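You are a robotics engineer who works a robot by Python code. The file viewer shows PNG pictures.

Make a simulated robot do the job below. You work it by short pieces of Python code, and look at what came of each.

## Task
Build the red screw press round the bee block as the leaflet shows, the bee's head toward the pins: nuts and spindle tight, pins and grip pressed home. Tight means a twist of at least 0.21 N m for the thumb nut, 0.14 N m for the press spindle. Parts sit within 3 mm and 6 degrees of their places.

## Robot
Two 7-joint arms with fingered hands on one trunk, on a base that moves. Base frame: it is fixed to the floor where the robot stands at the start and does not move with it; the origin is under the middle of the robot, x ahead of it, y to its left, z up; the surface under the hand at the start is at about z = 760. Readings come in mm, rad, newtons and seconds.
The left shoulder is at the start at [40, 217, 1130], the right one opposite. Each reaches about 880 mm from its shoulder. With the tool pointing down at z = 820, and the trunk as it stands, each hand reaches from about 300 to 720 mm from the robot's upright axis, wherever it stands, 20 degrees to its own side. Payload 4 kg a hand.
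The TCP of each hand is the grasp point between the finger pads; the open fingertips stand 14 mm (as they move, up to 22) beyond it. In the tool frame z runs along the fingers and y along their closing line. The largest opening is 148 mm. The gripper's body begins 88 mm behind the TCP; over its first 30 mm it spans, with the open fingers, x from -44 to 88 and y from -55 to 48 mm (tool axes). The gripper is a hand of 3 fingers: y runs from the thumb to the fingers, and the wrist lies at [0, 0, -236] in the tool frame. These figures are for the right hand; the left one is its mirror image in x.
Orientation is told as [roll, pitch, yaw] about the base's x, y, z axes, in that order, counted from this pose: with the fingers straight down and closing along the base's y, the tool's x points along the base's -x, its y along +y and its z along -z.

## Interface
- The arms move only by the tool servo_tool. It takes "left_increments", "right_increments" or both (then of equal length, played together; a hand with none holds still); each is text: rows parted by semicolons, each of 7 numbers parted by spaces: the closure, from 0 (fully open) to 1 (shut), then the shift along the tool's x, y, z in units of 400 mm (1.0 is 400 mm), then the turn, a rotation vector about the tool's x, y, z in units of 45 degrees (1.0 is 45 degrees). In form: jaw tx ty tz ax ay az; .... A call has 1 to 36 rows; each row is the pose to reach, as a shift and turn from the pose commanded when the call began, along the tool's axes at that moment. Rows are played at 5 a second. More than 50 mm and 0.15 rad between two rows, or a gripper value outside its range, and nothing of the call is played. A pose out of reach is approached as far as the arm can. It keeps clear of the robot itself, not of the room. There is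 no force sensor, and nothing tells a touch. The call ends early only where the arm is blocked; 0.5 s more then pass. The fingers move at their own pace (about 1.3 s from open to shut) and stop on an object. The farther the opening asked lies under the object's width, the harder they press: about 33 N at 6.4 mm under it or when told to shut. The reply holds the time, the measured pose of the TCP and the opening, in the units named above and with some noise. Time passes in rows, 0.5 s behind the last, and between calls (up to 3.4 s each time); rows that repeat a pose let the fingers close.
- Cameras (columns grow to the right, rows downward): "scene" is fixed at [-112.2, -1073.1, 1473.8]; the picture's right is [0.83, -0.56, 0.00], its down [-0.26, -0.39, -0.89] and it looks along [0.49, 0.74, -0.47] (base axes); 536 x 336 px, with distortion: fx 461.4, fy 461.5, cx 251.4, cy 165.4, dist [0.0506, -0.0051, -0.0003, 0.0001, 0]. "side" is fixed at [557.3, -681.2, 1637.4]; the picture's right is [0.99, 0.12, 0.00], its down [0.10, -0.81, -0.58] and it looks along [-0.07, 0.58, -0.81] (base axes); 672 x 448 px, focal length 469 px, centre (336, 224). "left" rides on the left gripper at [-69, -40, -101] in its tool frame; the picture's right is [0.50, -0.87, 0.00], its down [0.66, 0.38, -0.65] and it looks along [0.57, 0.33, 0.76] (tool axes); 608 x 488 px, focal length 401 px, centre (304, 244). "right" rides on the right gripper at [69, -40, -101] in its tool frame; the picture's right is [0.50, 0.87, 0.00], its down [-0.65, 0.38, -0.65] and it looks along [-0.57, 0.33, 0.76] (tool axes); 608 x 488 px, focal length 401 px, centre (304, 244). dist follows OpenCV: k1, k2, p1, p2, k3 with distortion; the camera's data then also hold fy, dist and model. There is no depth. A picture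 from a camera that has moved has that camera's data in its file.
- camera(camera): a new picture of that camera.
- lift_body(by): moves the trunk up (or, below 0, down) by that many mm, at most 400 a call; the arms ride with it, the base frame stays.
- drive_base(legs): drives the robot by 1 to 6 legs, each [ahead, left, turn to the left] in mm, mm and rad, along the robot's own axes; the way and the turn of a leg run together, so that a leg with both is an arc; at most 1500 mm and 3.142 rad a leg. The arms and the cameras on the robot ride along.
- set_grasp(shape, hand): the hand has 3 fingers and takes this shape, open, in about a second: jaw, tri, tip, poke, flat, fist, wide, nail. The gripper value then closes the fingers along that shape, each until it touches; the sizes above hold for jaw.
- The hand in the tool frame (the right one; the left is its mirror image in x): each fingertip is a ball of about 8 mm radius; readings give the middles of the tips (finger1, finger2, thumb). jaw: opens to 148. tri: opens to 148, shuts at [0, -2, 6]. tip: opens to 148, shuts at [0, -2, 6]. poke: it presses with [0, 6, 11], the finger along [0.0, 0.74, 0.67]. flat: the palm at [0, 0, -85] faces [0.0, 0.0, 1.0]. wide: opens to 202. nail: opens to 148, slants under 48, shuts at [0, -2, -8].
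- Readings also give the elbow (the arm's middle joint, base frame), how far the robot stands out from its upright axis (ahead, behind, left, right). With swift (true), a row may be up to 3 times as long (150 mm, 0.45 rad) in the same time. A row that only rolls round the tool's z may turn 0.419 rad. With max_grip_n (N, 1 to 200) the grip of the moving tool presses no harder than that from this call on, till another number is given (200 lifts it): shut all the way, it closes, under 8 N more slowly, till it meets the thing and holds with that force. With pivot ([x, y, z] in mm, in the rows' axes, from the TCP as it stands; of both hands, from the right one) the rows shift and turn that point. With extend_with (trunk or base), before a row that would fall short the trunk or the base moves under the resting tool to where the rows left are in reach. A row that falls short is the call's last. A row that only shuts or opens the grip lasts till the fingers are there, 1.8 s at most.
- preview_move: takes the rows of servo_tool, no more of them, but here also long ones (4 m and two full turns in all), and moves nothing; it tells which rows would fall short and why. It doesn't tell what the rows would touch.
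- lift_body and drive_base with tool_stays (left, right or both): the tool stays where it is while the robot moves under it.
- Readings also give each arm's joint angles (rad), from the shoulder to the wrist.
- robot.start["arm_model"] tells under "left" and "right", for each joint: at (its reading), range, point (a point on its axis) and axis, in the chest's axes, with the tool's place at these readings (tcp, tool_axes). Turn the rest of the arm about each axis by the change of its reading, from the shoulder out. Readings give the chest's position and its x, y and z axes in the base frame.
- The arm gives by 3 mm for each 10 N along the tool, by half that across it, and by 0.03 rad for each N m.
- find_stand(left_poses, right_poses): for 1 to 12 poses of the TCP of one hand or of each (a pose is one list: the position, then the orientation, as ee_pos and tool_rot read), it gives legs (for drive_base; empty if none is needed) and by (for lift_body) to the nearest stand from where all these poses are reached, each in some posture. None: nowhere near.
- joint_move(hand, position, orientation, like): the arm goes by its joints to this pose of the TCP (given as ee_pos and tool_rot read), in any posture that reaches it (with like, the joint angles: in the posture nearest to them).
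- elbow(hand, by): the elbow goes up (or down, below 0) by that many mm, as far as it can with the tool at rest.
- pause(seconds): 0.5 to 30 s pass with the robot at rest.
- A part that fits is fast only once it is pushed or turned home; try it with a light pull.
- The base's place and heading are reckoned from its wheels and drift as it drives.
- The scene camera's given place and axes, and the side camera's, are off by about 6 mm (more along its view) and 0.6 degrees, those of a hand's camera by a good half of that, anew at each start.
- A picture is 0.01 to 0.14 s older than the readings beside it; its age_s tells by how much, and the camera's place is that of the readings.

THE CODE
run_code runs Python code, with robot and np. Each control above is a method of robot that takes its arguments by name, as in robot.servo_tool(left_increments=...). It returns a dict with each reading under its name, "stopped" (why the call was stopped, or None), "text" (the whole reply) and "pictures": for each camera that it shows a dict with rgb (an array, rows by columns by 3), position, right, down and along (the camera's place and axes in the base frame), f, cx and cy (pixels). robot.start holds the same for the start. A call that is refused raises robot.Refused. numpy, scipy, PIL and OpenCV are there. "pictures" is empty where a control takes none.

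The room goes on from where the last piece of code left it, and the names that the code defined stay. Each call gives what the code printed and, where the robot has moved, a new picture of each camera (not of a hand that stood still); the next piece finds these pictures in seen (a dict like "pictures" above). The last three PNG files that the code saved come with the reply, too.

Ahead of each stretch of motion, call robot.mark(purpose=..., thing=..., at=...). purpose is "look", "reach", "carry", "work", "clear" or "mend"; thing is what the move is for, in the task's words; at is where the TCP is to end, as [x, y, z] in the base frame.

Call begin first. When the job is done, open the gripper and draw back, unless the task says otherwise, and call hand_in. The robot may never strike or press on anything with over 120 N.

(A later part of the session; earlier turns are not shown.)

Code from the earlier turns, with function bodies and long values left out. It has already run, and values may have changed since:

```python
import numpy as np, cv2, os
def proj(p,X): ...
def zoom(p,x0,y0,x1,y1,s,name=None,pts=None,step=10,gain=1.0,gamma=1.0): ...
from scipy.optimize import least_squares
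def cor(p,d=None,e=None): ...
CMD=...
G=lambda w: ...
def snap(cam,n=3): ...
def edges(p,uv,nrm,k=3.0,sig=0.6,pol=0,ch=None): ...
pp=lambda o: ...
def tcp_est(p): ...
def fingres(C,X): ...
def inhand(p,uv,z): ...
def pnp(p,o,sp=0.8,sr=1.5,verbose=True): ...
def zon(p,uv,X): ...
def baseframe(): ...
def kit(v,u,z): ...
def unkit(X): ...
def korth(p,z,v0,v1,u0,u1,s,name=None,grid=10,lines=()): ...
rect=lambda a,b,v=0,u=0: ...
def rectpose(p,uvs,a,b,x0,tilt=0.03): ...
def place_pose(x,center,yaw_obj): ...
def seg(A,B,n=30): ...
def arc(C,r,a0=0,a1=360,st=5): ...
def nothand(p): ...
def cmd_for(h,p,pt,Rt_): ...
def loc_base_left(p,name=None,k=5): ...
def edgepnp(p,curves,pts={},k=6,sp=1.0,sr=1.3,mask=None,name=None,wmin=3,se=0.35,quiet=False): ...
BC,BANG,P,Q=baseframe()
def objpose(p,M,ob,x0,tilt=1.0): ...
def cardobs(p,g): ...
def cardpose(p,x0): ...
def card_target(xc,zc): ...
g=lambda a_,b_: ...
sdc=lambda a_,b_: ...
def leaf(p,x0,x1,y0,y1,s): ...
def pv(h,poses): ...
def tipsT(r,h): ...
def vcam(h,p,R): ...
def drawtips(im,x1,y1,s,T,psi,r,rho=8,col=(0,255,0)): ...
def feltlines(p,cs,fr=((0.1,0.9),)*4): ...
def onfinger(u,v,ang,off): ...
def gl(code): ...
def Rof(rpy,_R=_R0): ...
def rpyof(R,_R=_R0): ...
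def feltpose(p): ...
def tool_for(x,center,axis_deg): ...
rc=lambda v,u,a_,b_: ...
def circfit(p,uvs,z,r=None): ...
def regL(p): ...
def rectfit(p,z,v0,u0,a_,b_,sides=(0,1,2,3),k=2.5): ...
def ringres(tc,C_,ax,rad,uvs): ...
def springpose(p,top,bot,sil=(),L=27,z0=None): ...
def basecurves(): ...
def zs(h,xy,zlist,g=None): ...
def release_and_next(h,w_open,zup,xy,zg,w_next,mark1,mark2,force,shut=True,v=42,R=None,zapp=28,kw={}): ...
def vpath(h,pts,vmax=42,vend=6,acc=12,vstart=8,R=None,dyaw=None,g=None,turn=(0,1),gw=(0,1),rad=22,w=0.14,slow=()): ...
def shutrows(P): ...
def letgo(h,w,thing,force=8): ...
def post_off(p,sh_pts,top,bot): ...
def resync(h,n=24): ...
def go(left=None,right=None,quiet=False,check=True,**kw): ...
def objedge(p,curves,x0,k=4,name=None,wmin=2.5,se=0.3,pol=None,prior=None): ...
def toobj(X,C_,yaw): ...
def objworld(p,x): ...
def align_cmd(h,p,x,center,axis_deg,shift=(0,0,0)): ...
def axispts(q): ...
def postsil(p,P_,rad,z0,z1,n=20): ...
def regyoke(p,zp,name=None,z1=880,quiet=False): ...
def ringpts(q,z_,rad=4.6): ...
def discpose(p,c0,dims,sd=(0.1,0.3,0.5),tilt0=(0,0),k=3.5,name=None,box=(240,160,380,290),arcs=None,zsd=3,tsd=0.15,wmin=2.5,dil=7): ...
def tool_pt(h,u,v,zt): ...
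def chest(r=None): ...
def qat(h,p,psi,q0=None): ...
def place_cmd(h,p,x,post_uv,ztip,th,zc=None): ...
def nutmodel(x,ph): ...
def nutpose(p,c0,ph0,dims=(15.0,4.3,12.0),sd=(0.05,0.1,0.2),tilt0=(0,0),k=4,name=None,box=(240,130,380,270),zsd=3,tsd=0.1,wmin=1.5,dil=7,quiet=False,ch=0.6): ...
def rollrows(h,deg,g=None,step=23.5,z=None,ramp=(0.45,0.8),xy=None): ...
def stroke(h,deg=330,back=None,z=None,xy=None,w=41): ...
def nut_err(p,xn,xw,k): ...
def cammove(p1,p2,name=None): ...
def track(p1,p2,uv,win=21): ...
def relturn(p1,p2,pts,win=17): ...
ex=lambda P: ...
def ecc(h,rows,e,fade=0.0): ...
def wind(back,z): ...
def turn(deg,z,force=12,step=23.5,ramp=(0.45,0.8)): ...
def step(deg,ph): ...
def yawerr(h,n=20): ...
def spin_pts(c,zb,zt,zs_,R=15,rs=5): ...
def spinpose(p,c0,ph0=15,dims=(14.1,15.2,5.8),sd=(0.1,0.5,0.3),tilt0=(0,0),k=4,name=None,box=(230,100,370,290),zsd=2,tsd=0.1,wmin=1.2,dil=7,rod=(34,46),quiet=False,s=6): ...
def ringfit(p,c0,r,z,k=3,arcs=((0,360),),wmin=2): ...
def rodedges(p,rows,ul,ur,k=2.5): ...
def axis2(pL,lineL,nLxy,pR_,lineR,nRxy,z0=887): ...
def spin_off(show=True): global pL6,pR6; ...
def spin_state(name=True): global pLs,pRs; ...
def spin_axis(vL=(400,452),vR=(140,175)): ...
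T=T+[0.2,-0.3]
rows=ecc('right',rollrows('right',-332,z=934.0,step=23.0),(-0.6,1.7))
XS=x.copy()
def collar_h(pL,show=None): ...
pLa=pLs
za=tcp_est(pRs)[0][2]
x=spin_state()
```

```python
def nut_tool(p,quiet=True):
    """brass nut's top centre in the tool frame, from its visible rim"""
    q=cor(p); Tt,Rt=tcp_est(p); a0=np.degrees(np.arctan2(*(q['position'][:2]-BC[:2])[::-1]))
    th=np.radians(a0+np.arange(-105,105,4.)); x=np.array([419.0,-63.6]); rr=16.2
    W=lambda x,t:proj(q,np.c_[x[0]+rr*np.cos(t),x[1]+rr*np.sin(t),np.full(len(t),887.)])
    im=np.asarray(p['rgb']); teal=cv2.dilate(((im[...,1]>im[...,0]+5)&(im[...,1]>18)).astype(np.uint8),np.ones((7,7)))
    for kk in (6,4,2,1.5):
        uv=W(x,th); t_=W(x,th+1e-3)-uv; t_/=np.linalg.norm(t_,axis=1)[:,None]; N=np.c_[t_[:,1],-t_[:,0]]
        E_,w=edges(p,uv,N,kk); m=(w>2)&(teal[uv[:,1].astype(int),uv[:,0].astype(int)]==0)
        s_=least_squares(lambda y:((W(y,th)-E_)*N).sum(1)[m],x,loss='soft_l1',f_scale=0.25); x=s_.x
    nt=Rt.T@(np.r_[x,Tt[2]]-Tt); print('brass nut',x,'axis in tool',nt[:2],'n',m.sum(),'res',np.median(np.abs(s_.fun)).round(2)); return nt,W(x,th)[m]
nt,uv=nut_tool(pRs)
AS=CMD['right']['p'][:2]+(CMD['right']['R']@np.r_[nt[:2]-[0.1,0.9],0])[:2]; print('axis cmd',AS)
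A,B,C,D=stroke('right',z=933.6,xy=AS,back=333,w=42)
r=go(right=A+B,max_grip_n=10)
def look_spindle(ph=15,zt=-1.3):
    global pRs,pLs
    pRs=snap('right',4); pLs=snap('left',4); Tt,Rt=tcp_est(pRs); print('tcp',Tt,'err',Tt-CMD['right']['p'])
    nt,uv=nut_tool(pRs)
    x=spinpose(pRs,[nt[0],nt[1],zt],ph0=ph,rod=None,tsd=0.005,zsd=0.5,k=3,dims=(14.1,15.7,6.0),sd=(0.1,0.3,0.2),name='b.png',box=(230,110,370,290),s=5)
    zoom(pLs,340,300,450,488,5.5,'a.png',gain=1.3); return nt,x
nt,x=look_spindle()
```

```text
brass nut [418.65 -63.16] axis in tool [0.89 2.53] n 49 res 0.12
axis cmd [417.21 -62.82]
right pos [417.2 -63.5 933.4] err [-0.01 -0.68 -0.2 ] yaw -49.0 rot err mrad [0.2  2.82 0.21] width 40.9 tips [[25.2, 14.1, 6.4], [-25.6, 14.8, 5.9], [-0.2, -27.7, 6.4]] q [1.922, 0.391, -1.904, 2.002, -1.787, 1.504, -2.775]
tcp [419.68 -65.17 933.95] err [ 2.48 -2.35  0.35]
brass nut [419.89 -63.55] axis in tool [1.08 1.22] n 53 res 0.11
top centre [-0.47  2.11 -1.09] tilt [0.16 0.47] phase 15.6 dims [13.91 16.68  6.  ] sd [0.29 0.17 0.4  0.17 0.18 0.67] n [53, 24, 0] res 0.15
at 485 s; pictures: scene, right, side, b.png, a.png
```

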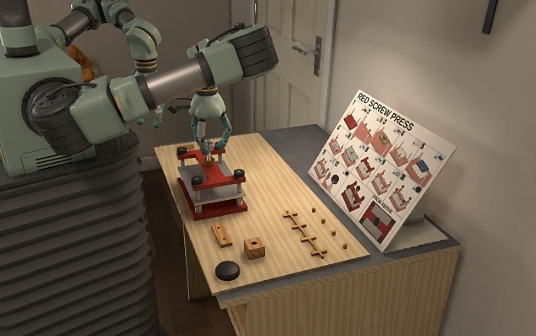

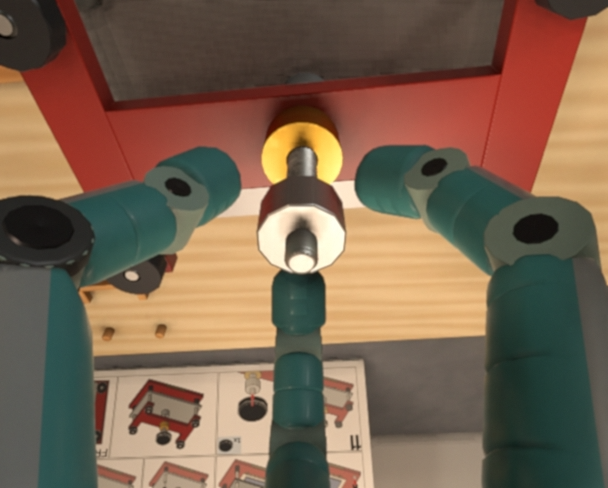

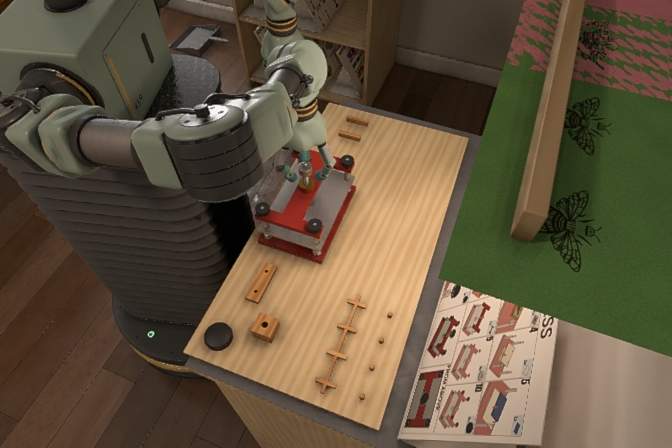

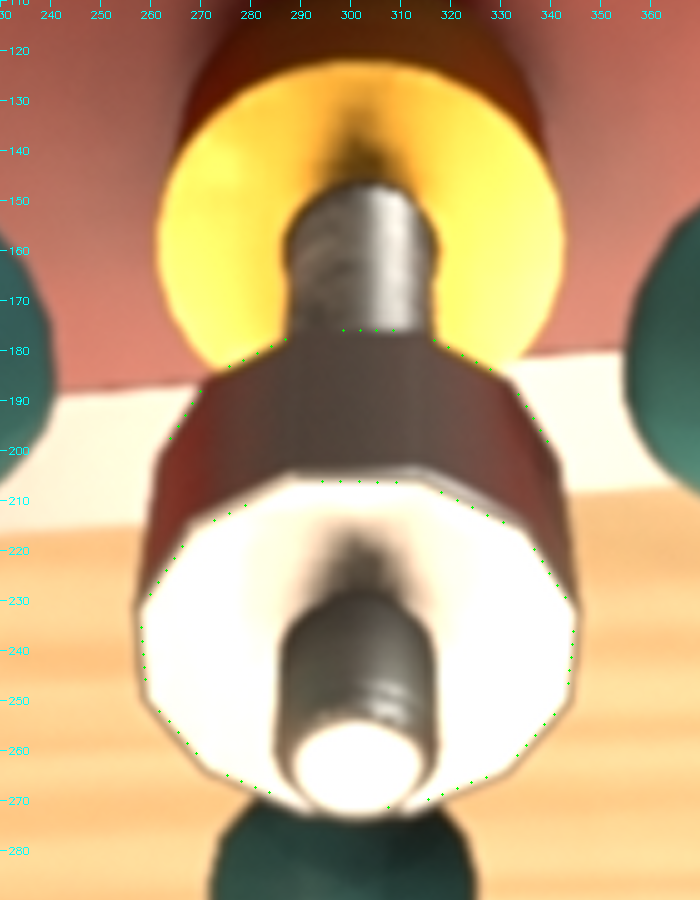

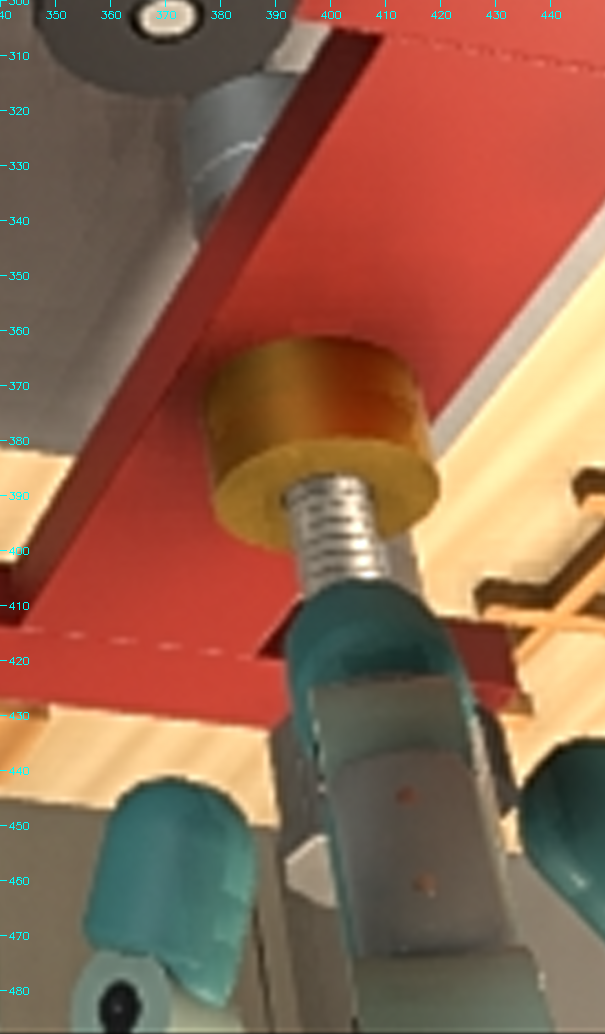

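```python
AS=np.array([417.3,-62.3]); PITCH=5.0; SUM=332
def sp_turn(deg,force=12,dz=None,step=23.5,shut=True,ramp=(0.45,0.8)):
    global SUM
    c=CMD['right']
    if shut: go(right=[(c['p'],c['R'],1.0)],max_grip_n=force,quiet=True)
    z=c['p'][2]-(PITCH*deg/360 if dz is None else dz)
    robot.mark(purpose='work',thing='press spindle',at=[417,-62,round(z)])
    r=go(right=rollrows('right',-deg,z=z,xy=AS,step=step,ramp=ramp),max_grip_n=force); SUM+=deg
    print('turned so far',SUM)
def sp_back(back,z=None):
    A,B,C,D=stroke('right',z=z,xy=AS,back=back,w=42); return go(right=A+B,max_grip_n=10)
sp_turn(332)
nt,x=look_spindle(13)
```

```text
right pos [417.7 -62.  928.7] err [ 0.4   0.3  -0.29] yaw -21.2 rot err mrad [-4.66  1.8  -3.48] width 21.1 tips [[17.3, 9.6, 6.4], [-15.7, 9.7, 4.8], [-0.2, -18.4, 5.4]] q [1.414, 0.398, -1.283, 2.002, -2.473, 2.328, 2.656]
turned so far 664
tcp [418.44 -64.67 928.5 ] err [ 1.14 -2.37 -0.49]
brass nut [418.03 -63.33] axis in tool [0.87 1.1 ] n 41 res 0.13
top centre [-1.15  2.21 -1.09] tilt [-0.18  0.42] phase 14.3 dims [13.92 16.6   6.  ] sd [0.3  0.17 0.4  0.21 0.23 0.78] n [41, 14, 0] res 0.14
at 490 s; pictures: scene, right, side, b.png, a.png
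```

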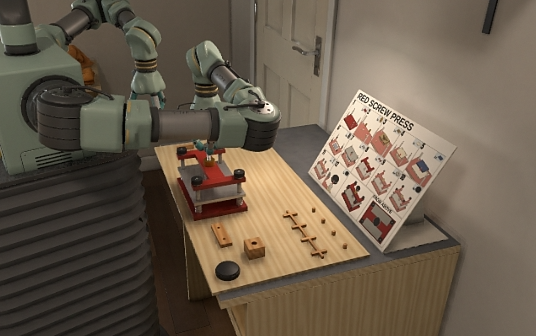

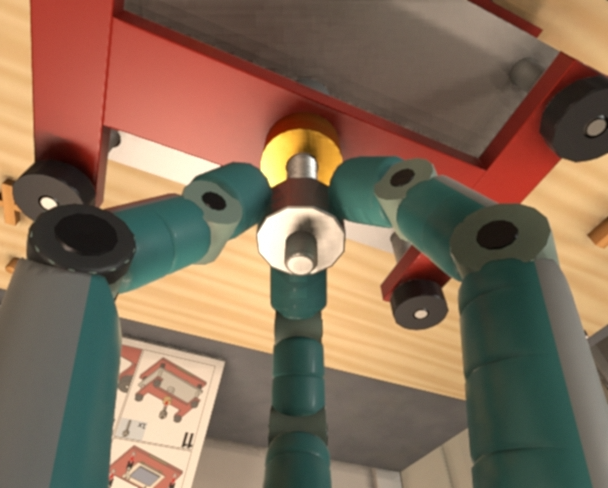

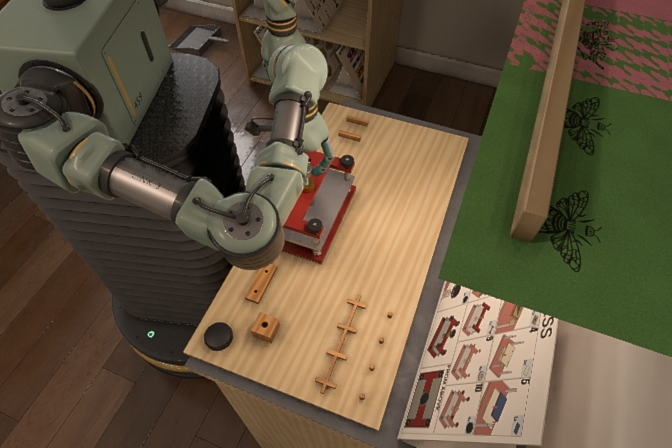

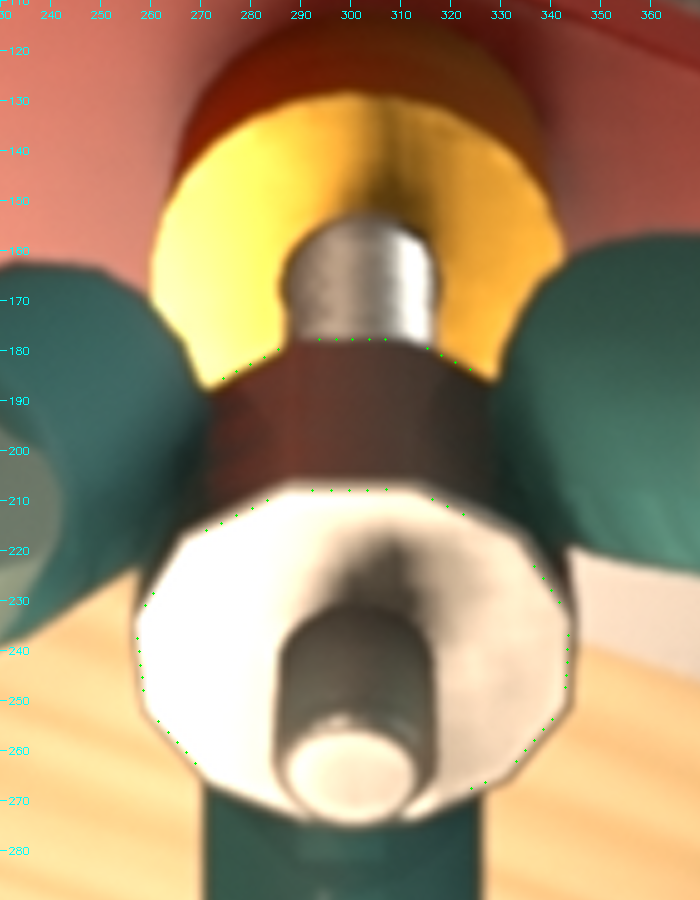

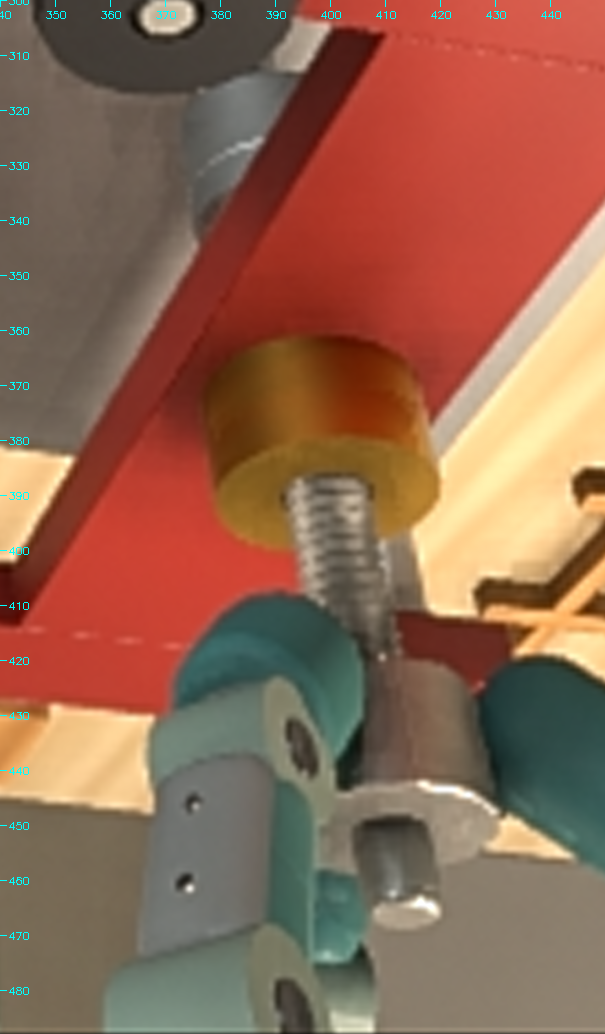

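```python
def stub_h(p,guess):
    q=cor(p); uv=proj(q,np.array([[419.3,-65.8,guess]]))[0]
    g=np.asarray(p['rgb']).mean(2); v0=int(uv[1]); u0=int(uv[0]); W=g[v0-5:v0+6,u0-9:u0+10]; m=np.clip(W-(W.max()*0.72),0,None); m=np.minimum(m,12)
    vv,uu=np.mgrid[v0-5:v0+6,u0-9:u0+10]; c=np.array([(m*uu).sum(),(m*vv).sum()])/m.sum()+0.5
    zz=np.arange(890,960,0.05); P=proj(q,np.c_[np.full(len(zz),419.3),np.full(len(zz),-65.8),zz]); z=np.interp(c[1],P[:,1],zz); print('stub top',c.round(1),round(z,2)); return z
stub_h(pLa,946); stub_h(pLs,941.5)
pL_free=pLs
sp_back(331); sp_turn(332)
nt,x=look_spindle(14); stub_h(pLs,937)
```

```text
stub top [418.3 471.1] 944.95
stub top [417.2 464.5] 940.4
right pos [417.2 -61.4 928.6] err [-0.1   0.9  -0.39] yaw -49.7 rot err mrad [-1.   -3.46  5.67] width 44.0 tips [[26.1, 14.0, 6.1], [-25.4, 14.4, 5.9], [-0.1, -29.2, 5.8]] q [1.923, 0.38, -1.922, 2.004, -1.787, 1.482, -2.742]
right pos [417.8 -60.7 924.2] err [ 0.5   1.6  -0.18] yaw -21.8 rot err mrad [ 0.18 -2.23  2.97] width 26.6 tips [[16.4, 10.6, 5.1], [-17.7, 9.5, 5.7], [-0.2, -18.4, 5.0]] q [1.419, 0.401, -1.295, 2.011, -2.459, 2.302, 2.695]
turned so far 996
tcp [418.67 -64.   924.82] err [ 1.37 -1.7   0.44]
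brass nut [419.53 -63.8 ] axis in tool [-0.72  0.51] n 38 res 0.13
top centre [-2.72  1.45 -1.44] tilt [-0.02  0.41] phase 14.4 dims [13.99 16.76  6.  ] sd [0.3  0.17 0.4  0.21 0.22 0.78] n [41, 14, 0] res 0.13
stub top [415.6 458.3] 936.25
at 501 s; pictures: scene, right, side, b.png, a.png
```

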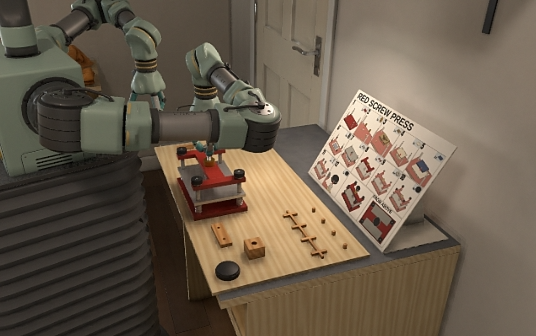

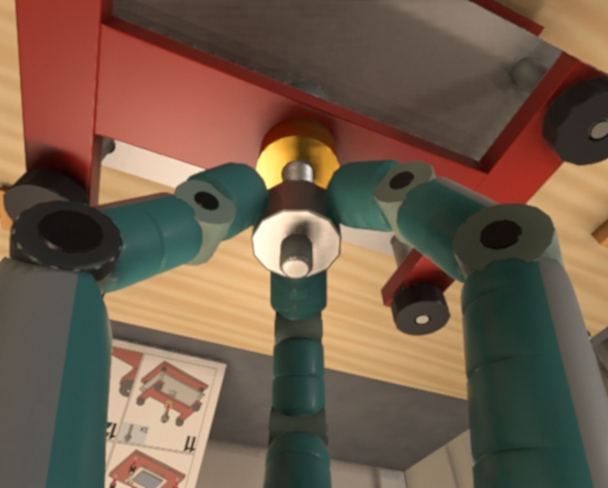

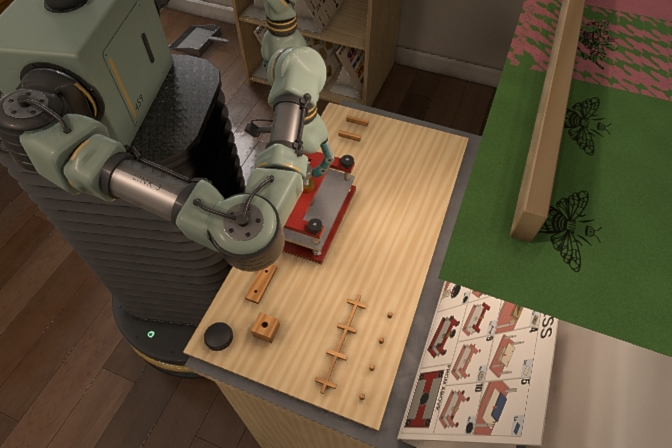

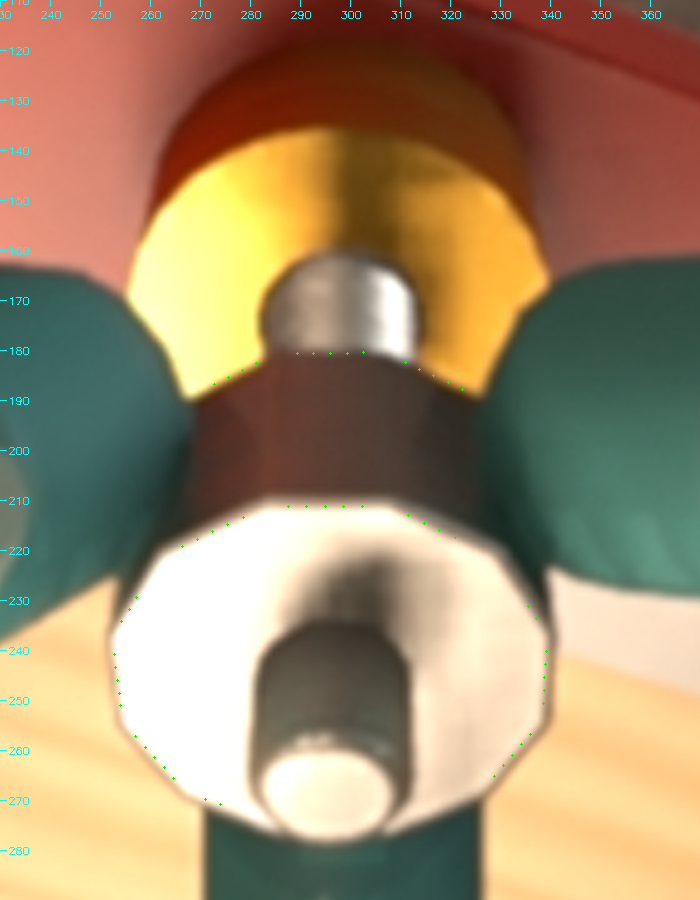

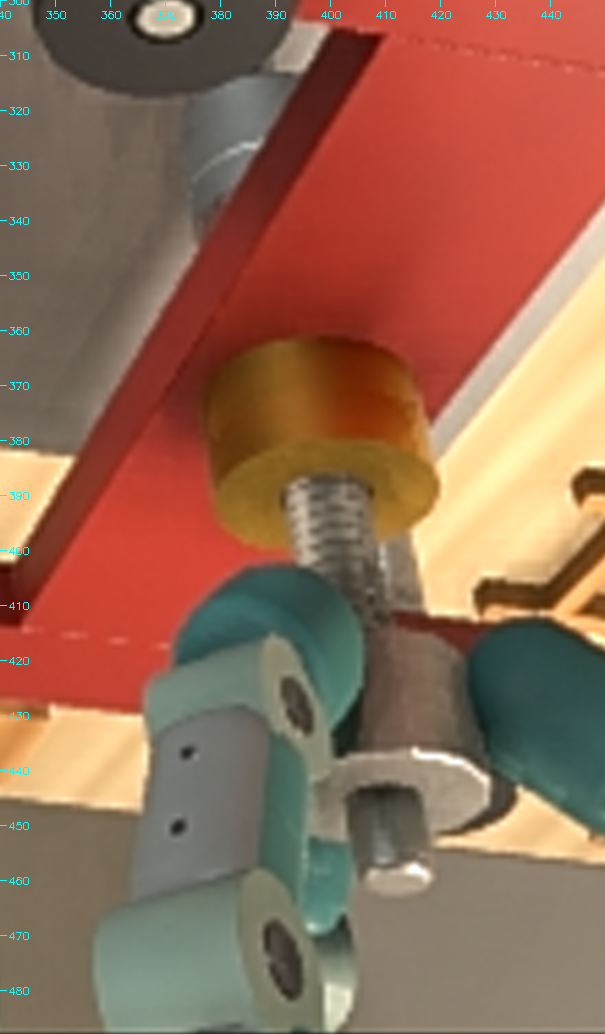

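```python
def platen_move(p):
    pts=np.array([(353,213),(385,327),(358,229),(399,381),(370,300)],float); d=track(pL_free,p,pts,win=13)-pts; print('platen corner, boss, post hole, nut, thumb nut px',d.round(2).tolist())
AS=np.array([417.4,-62.5])
sp_back(331,z=924.6); sp_turn(332)
nt,x=look_spindle(14); stub_h(pLs,932); platen_move(pLs)
```

```text
right pos [417.6 -64.6 924.4] err [ 0.2 -2.1 -0.2] yaw -50.8 rot err mrad [-3.44  1.07  3.11] width 42.4 tips [[24.2, 13.6, 4.5], [-25.5, 13.3, 6.1], [0.2, -29.0, 5.5]] q [1.92, 0.382, -1.934, 2.005, -1.789, 1.468, -2.719]
right pos [417.3 -62.8 921.1] err [-0.1  -0.3   1.11] yaw -22.9 rot err mrad [-2.9   3.4   1.43] width 25.2 tips [[17.1, 9.9, 5.2], [-16.9, 9.7, 4.3], [-0.4, -18.7, 5.3]] q [1.421, 0.403, -1.307, 2.005, -2.447, 2.286, 2.716]
turned so far 1328
tcp [418.2  -65.86 919.45] err [ 0.8  -3.36 -0.54]
brass nut [418.43 -64.52] axis in tool [0.3  1.32] n 33 res 0.12
top centre [-0.39  1.59 -1.5 ] tilt [ 0.02 -0.13] phase 18.1 dims [14.09 16.21  6.  ] sd [0.3  0.18 0.4  0.27 0.25 1.64] n [20, 7, 0] res 0.49
stub top [415.  451.9] 931.98
platen corner, boss, post hole, nut, thumb nut px [[-0.05, 0.07], [-0.1, 0.28], [0.02, 0.35], [0.33, 0.76], [-0.19, 0.29]]
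at 511 s; pictures: scene, right, side, b.png, a.png
```

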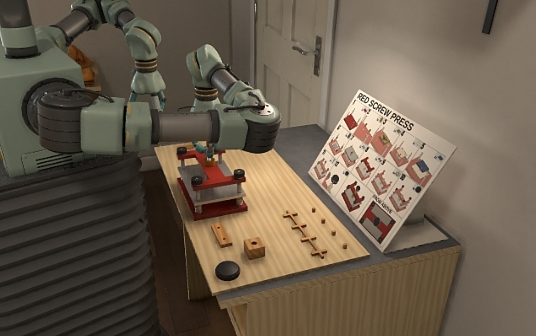

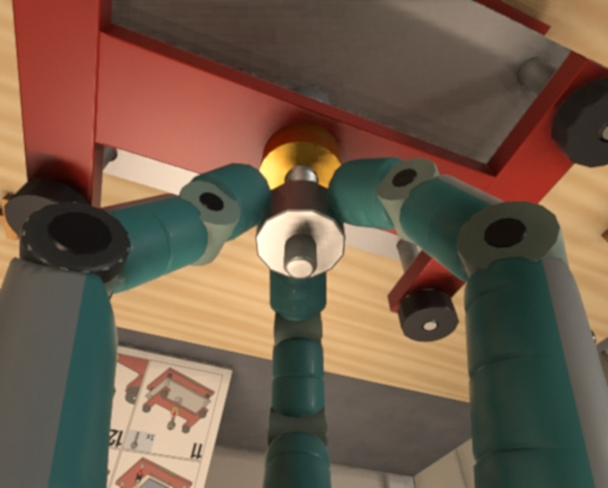

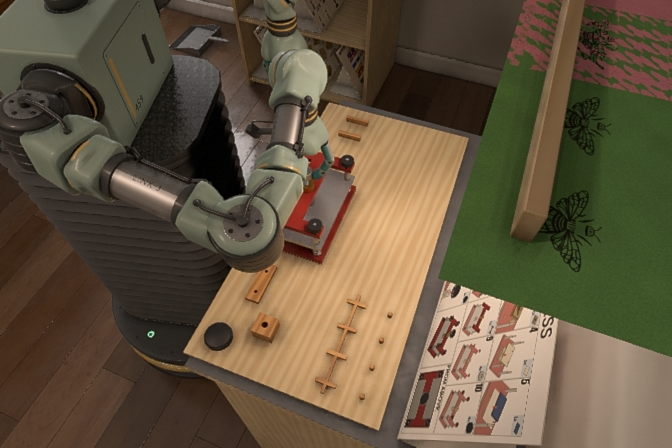

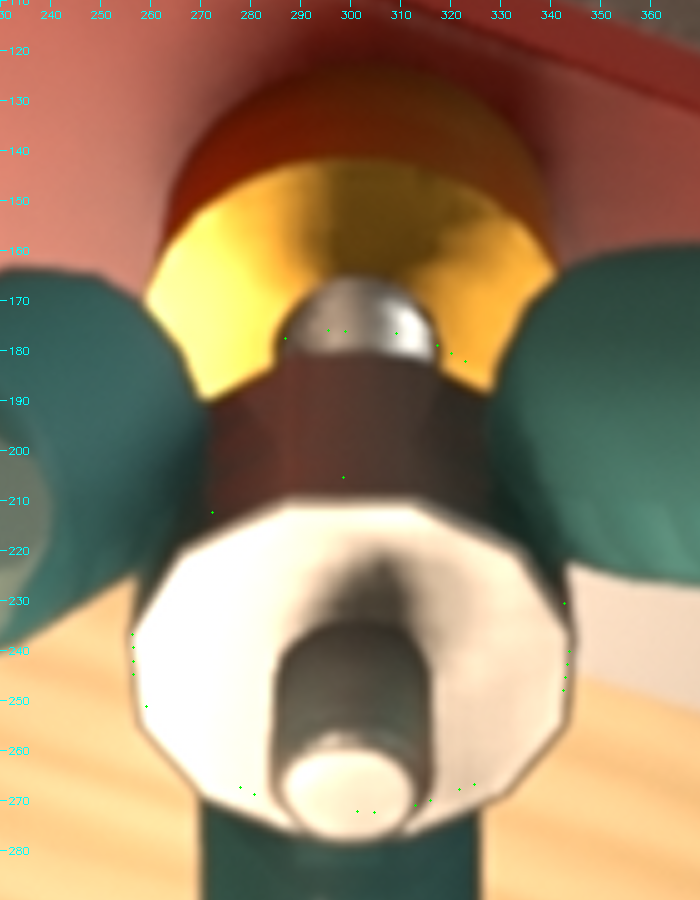

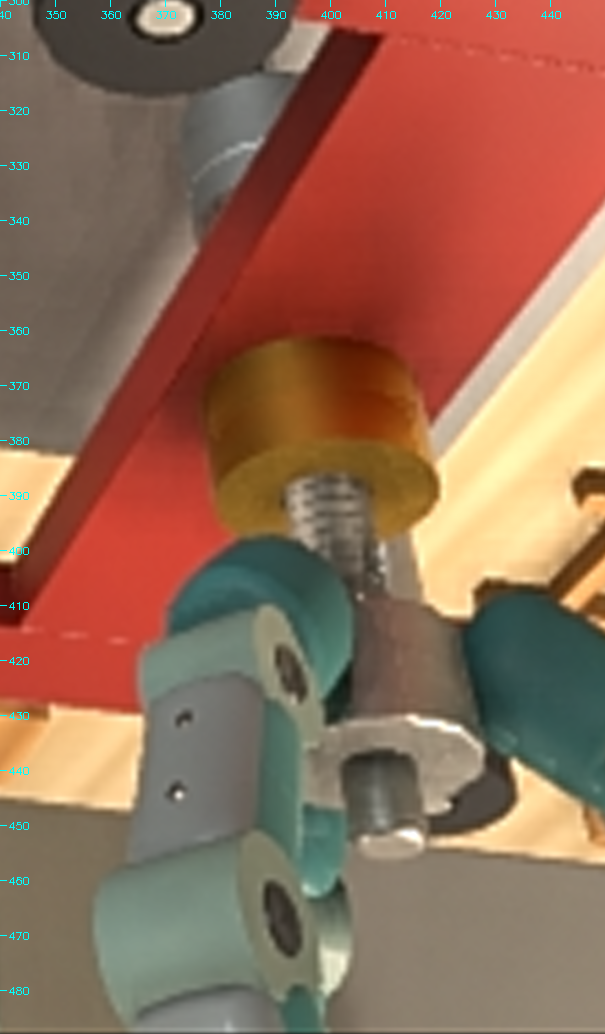

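```python
PITCH=4.65; AS=np.array([417.4,-62.2])
sp_back(331.5,z=921.2); sp_turn(331)
nt,x=look_spindle(14,zt=-2); stub_h(pLs,927.7); platen_move(pLs)
```

```text
right pos [415.6 -62.3 922.1] err [-1.8 -0.1  0.9] yaw -51.5 rot err mrad [ 3.27 -2.51 -0.16] width 41.6 tips [[25.0, 14.5, 6.2], [-24.4, 14.8, 6.0], [0.8, -28.7, 6.4]] q [1.923, 0.38, -1.936, 2.007, -1.784, 1.459, -2.702]
right pos [416.2 -63.  917. ] err [-1.2  -0.8   0.08] yaw -22.6 rot err mrad [-1.85  0.77 -1.3 ] width 23.7 tips [[17.3, 10.6, 5.7], [-16.7, 9.5, 4.8], [0.2, -19.2, 6.5]] q [1.393, 0.401, -1.302, 2.007, -2.482, 2.295, 2.702]
turned so far 1659
tcp [418.81 -64.69 916.23] err [ 1.41 -2.49 -0.7 ]
brass nut [419.1  -64.33] axis in tool [-0.13  0.45] n 30 res 0.13
top centre [-1.72  1.22 -1.54] tilt [-0.03  0.36] phase 15.0 dims [13.85 16.6   6.  ] sd [0.3  0.17 0.4  0.21 0.22 0.78] n [40, 15, 0] res 0.16
stub top [413.4 445.5] 927.73
platen corner, boss, post hole, nut, thumb nut px [[-0.0, 0.04], [-0.11, 0.17], [-0.09, 0.19], [-5.86, 27.07], [0.02, 0.16]]
at 521 s; pictures: scene, right, side, b.png, a.png
```

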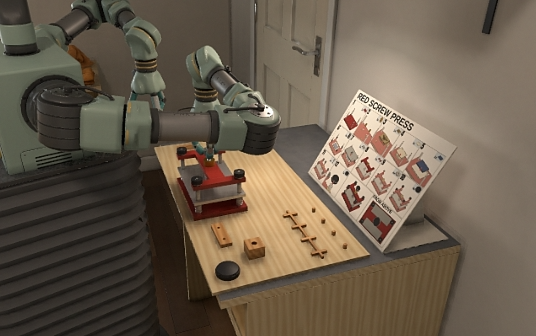

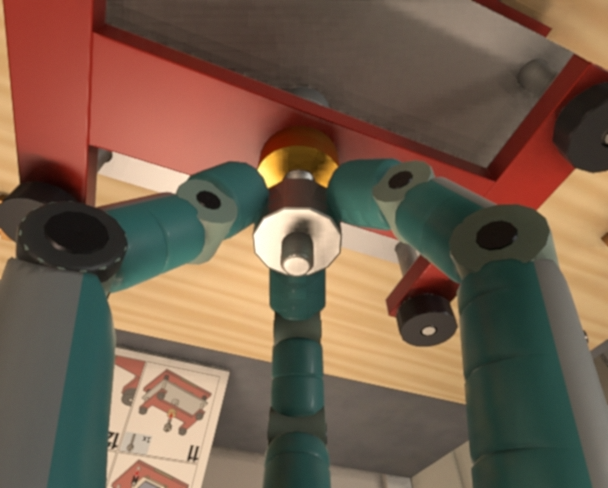

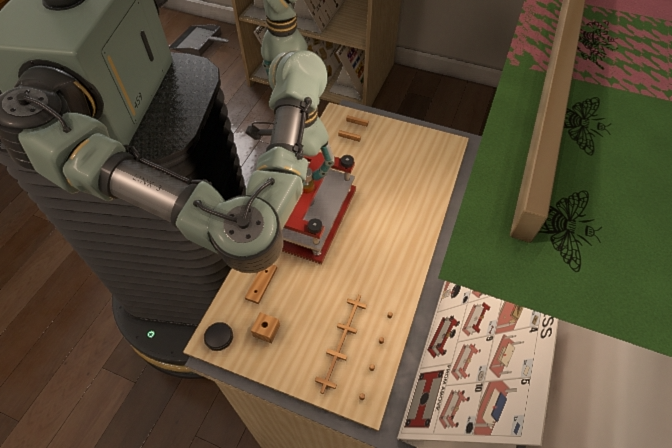

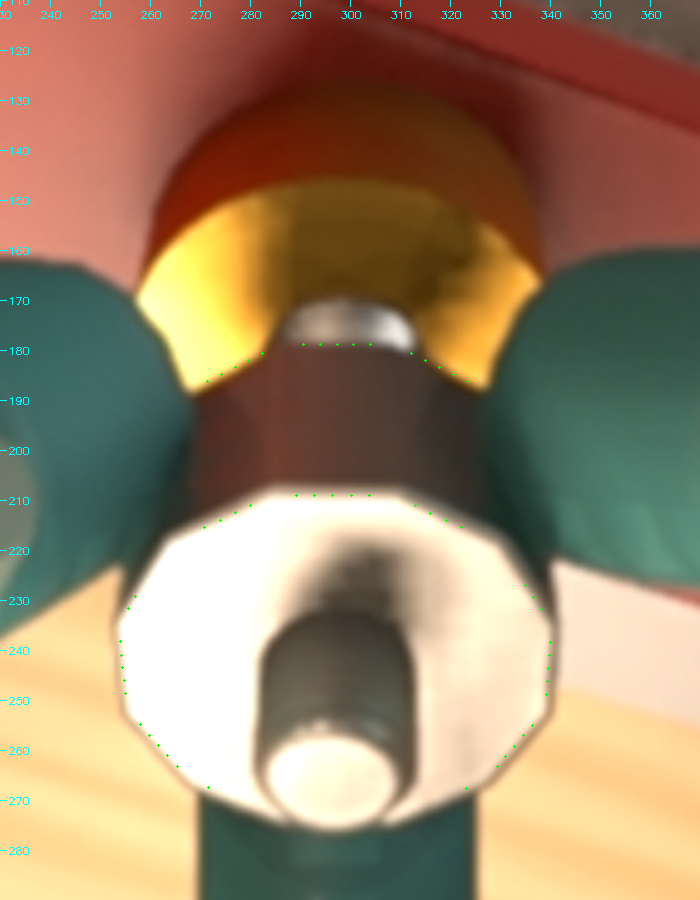

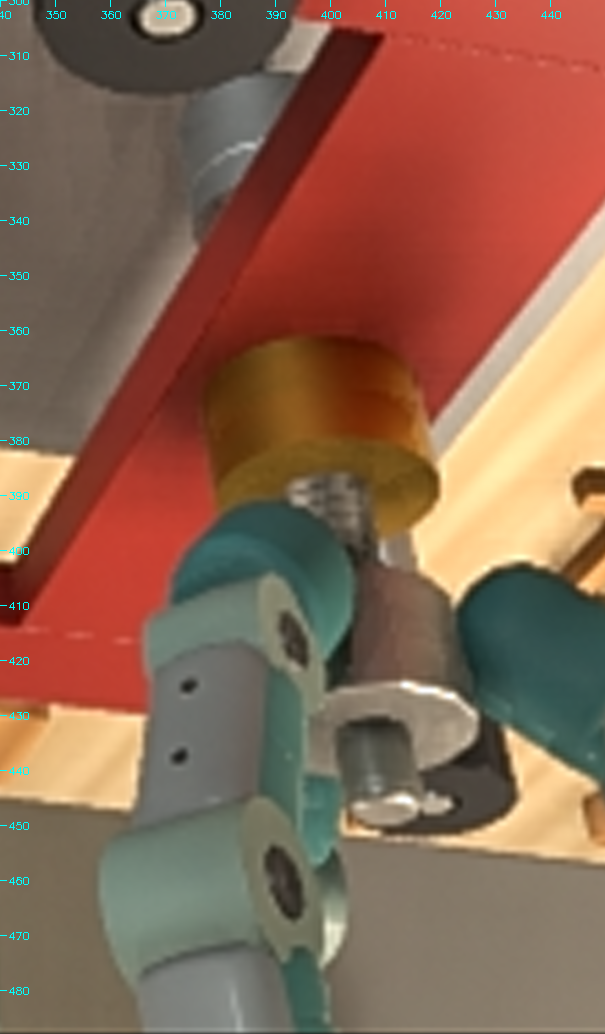

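```python
def platen_move(p):
    pts=np.array([(353,213),(385,327),(358,229),(370,300)],float); d=track(pL_free,p,pts,win=13)-pts; print('platen corner, boss, post hole, thumb nut px',d.round(2).tolist())
sp_back(330,z=917.0); sp_turn(331)
nt,x=look_spindle(14,zt=-2); stub_h(pLs,923.4); platen_move(pLs)
```

```text
right pos [416.7 -63.3 917.1] err [-0.7 -1.1  0.1] yaw -52.4 rot err mrad [-2.56 -3.23  1.3 ] width 42.0 tips [[25.1, 15.0, 6.3], [-24.6, 14.2, 6.2], [0.4, -28.7, 6.3]] q [1.909, 0.374, -1.955, 2.007, -1.799, 1.44, -2.67]
right pos [409.6 -59.2 910.7] err [-7.8   3.   -2.02] yaw -22.9 rot err mrad [-7.22 16.15 10.23] width 16.7 tips [[9.0, -2.4, 0.3], [8.1, 13.7, -3.3], [-0.5, -15.4, 5.3]] q [1.393, 0.398, -1.314, 2.012, -2.461, 2.285, 2.728]
turned so far 1990
tcp [409.9  -60.77 910.57] err [-7.5   1.43 -2.16]
brass nut [420.36 -63.78] axis in tool [-10.81   1.31] n 1 res 0.0
top centre [-11.53   1.85  -2.1 ] tilt [-0.02 -0.07] phase 27.1 dims [14.12 15.7   6.  ] sd [0.44 0.18 0.44 0.27 0.27 1.69] n [17, 0, 0] res 0.17
stub top [410.  438.8] 924.77
platen corner, boss, post hole, thumb nut px [[1.0, 2.1], [1.93, 0.94], [1.8, 1.5], [2.83, 2.21]]
at 531 s; pictures: scene, right, side, b.png, a.png
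```

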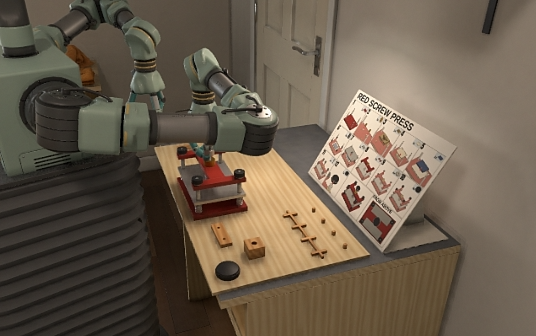

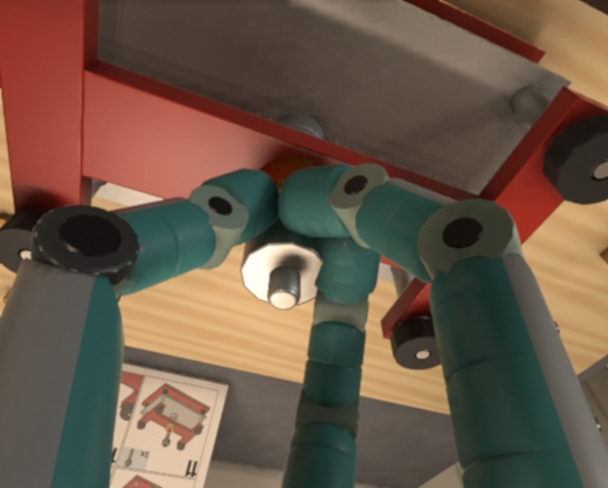

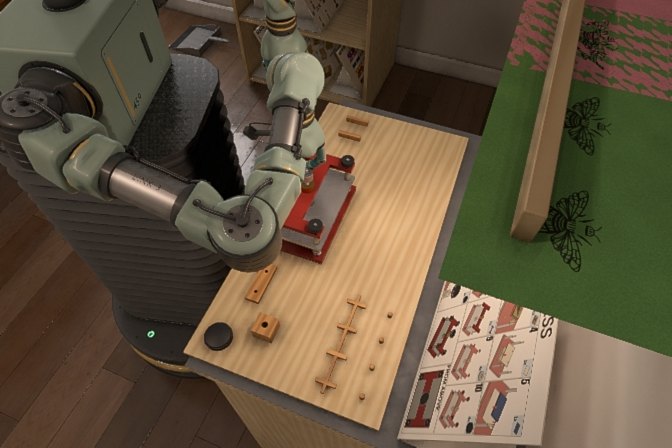

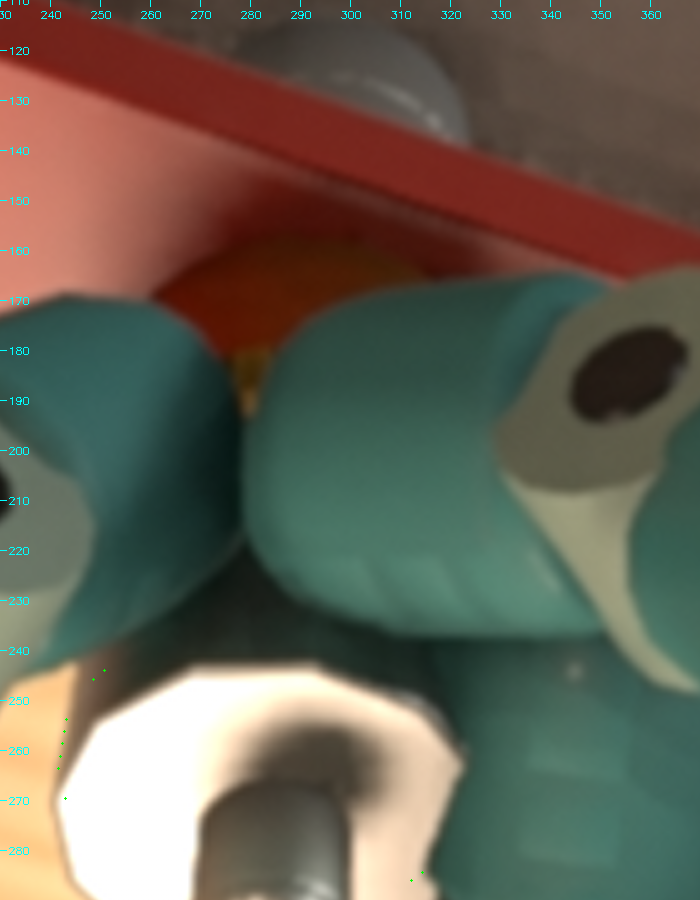

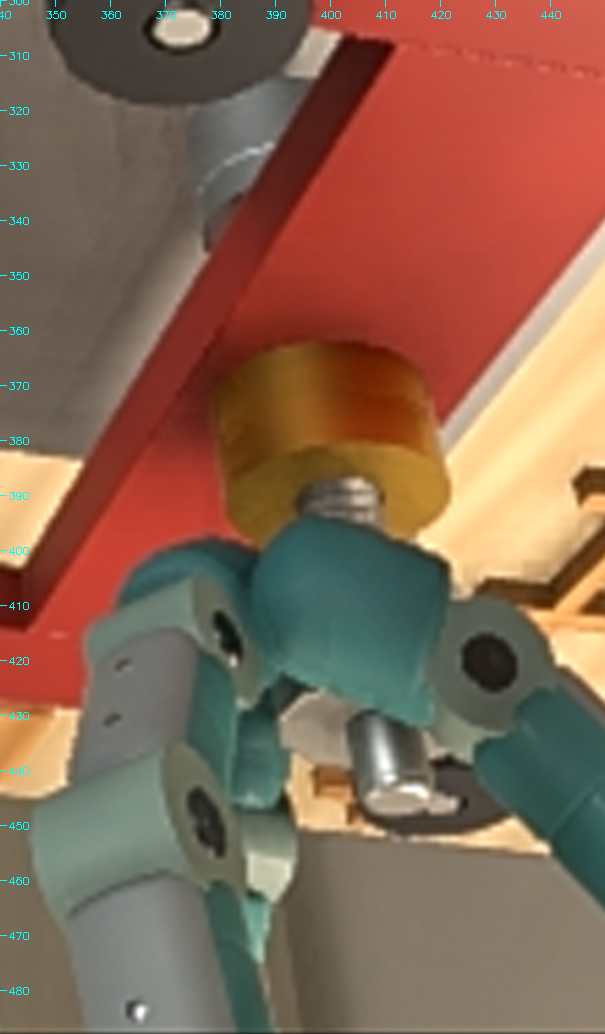

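```python
pL_slip=pLs
robot.mark(purpose='mend',thing='press spindle',at=[417,-62,913])
c=CMD['right']; r=go(right=[(c['p'],c['R'],G(48))],max_grip_n=10)
nt,x=look_spindle(14,zt=-4); stub_h(pLs,927); platen_move(pLs)
zoom(pLs,300,150,520,488,3,'c.png',gain=1.3);
```

```text
right pos [417.2 -61.4 913.4] err [-0.2   0.8   0.68] yaw -23.4 rot err mrad [2.11 2.35 2.15] width 48.0 tips [[28.1, 16.1, 5.6], [-27.8, 16.3, 6.3], [0.0, -31.7, 6.8]] q [1.396, 0.405, -1.307, 2.007, -2.466, 2.279, 2.724]
tcp [418.13 -64.26 912.22] err [ 0.73 -2.06 -0.51]
brass nut [418.51 -63.85] axis in tool [-0.19  0.53] n 51 res 0.25
top centre [-1.9   1.36 -3.62] tilt [0.04 0.45] phase 10.3 dims [13.87 16.65  6.  ] sd [0.3  0.17 0.39 0.16 0.19 0.64] n [53, 25, 0] res 0.16
stub top [413.3 442.8] 928.45
platen corner, boss, post hole, thumb nut px [[0.21, 0.52], [0.08, 0.11], [0.11, 0.18], [0.22, 0.19]]
at 533 s; pictures: scene, right, side, b.png, a.png, c.png
```

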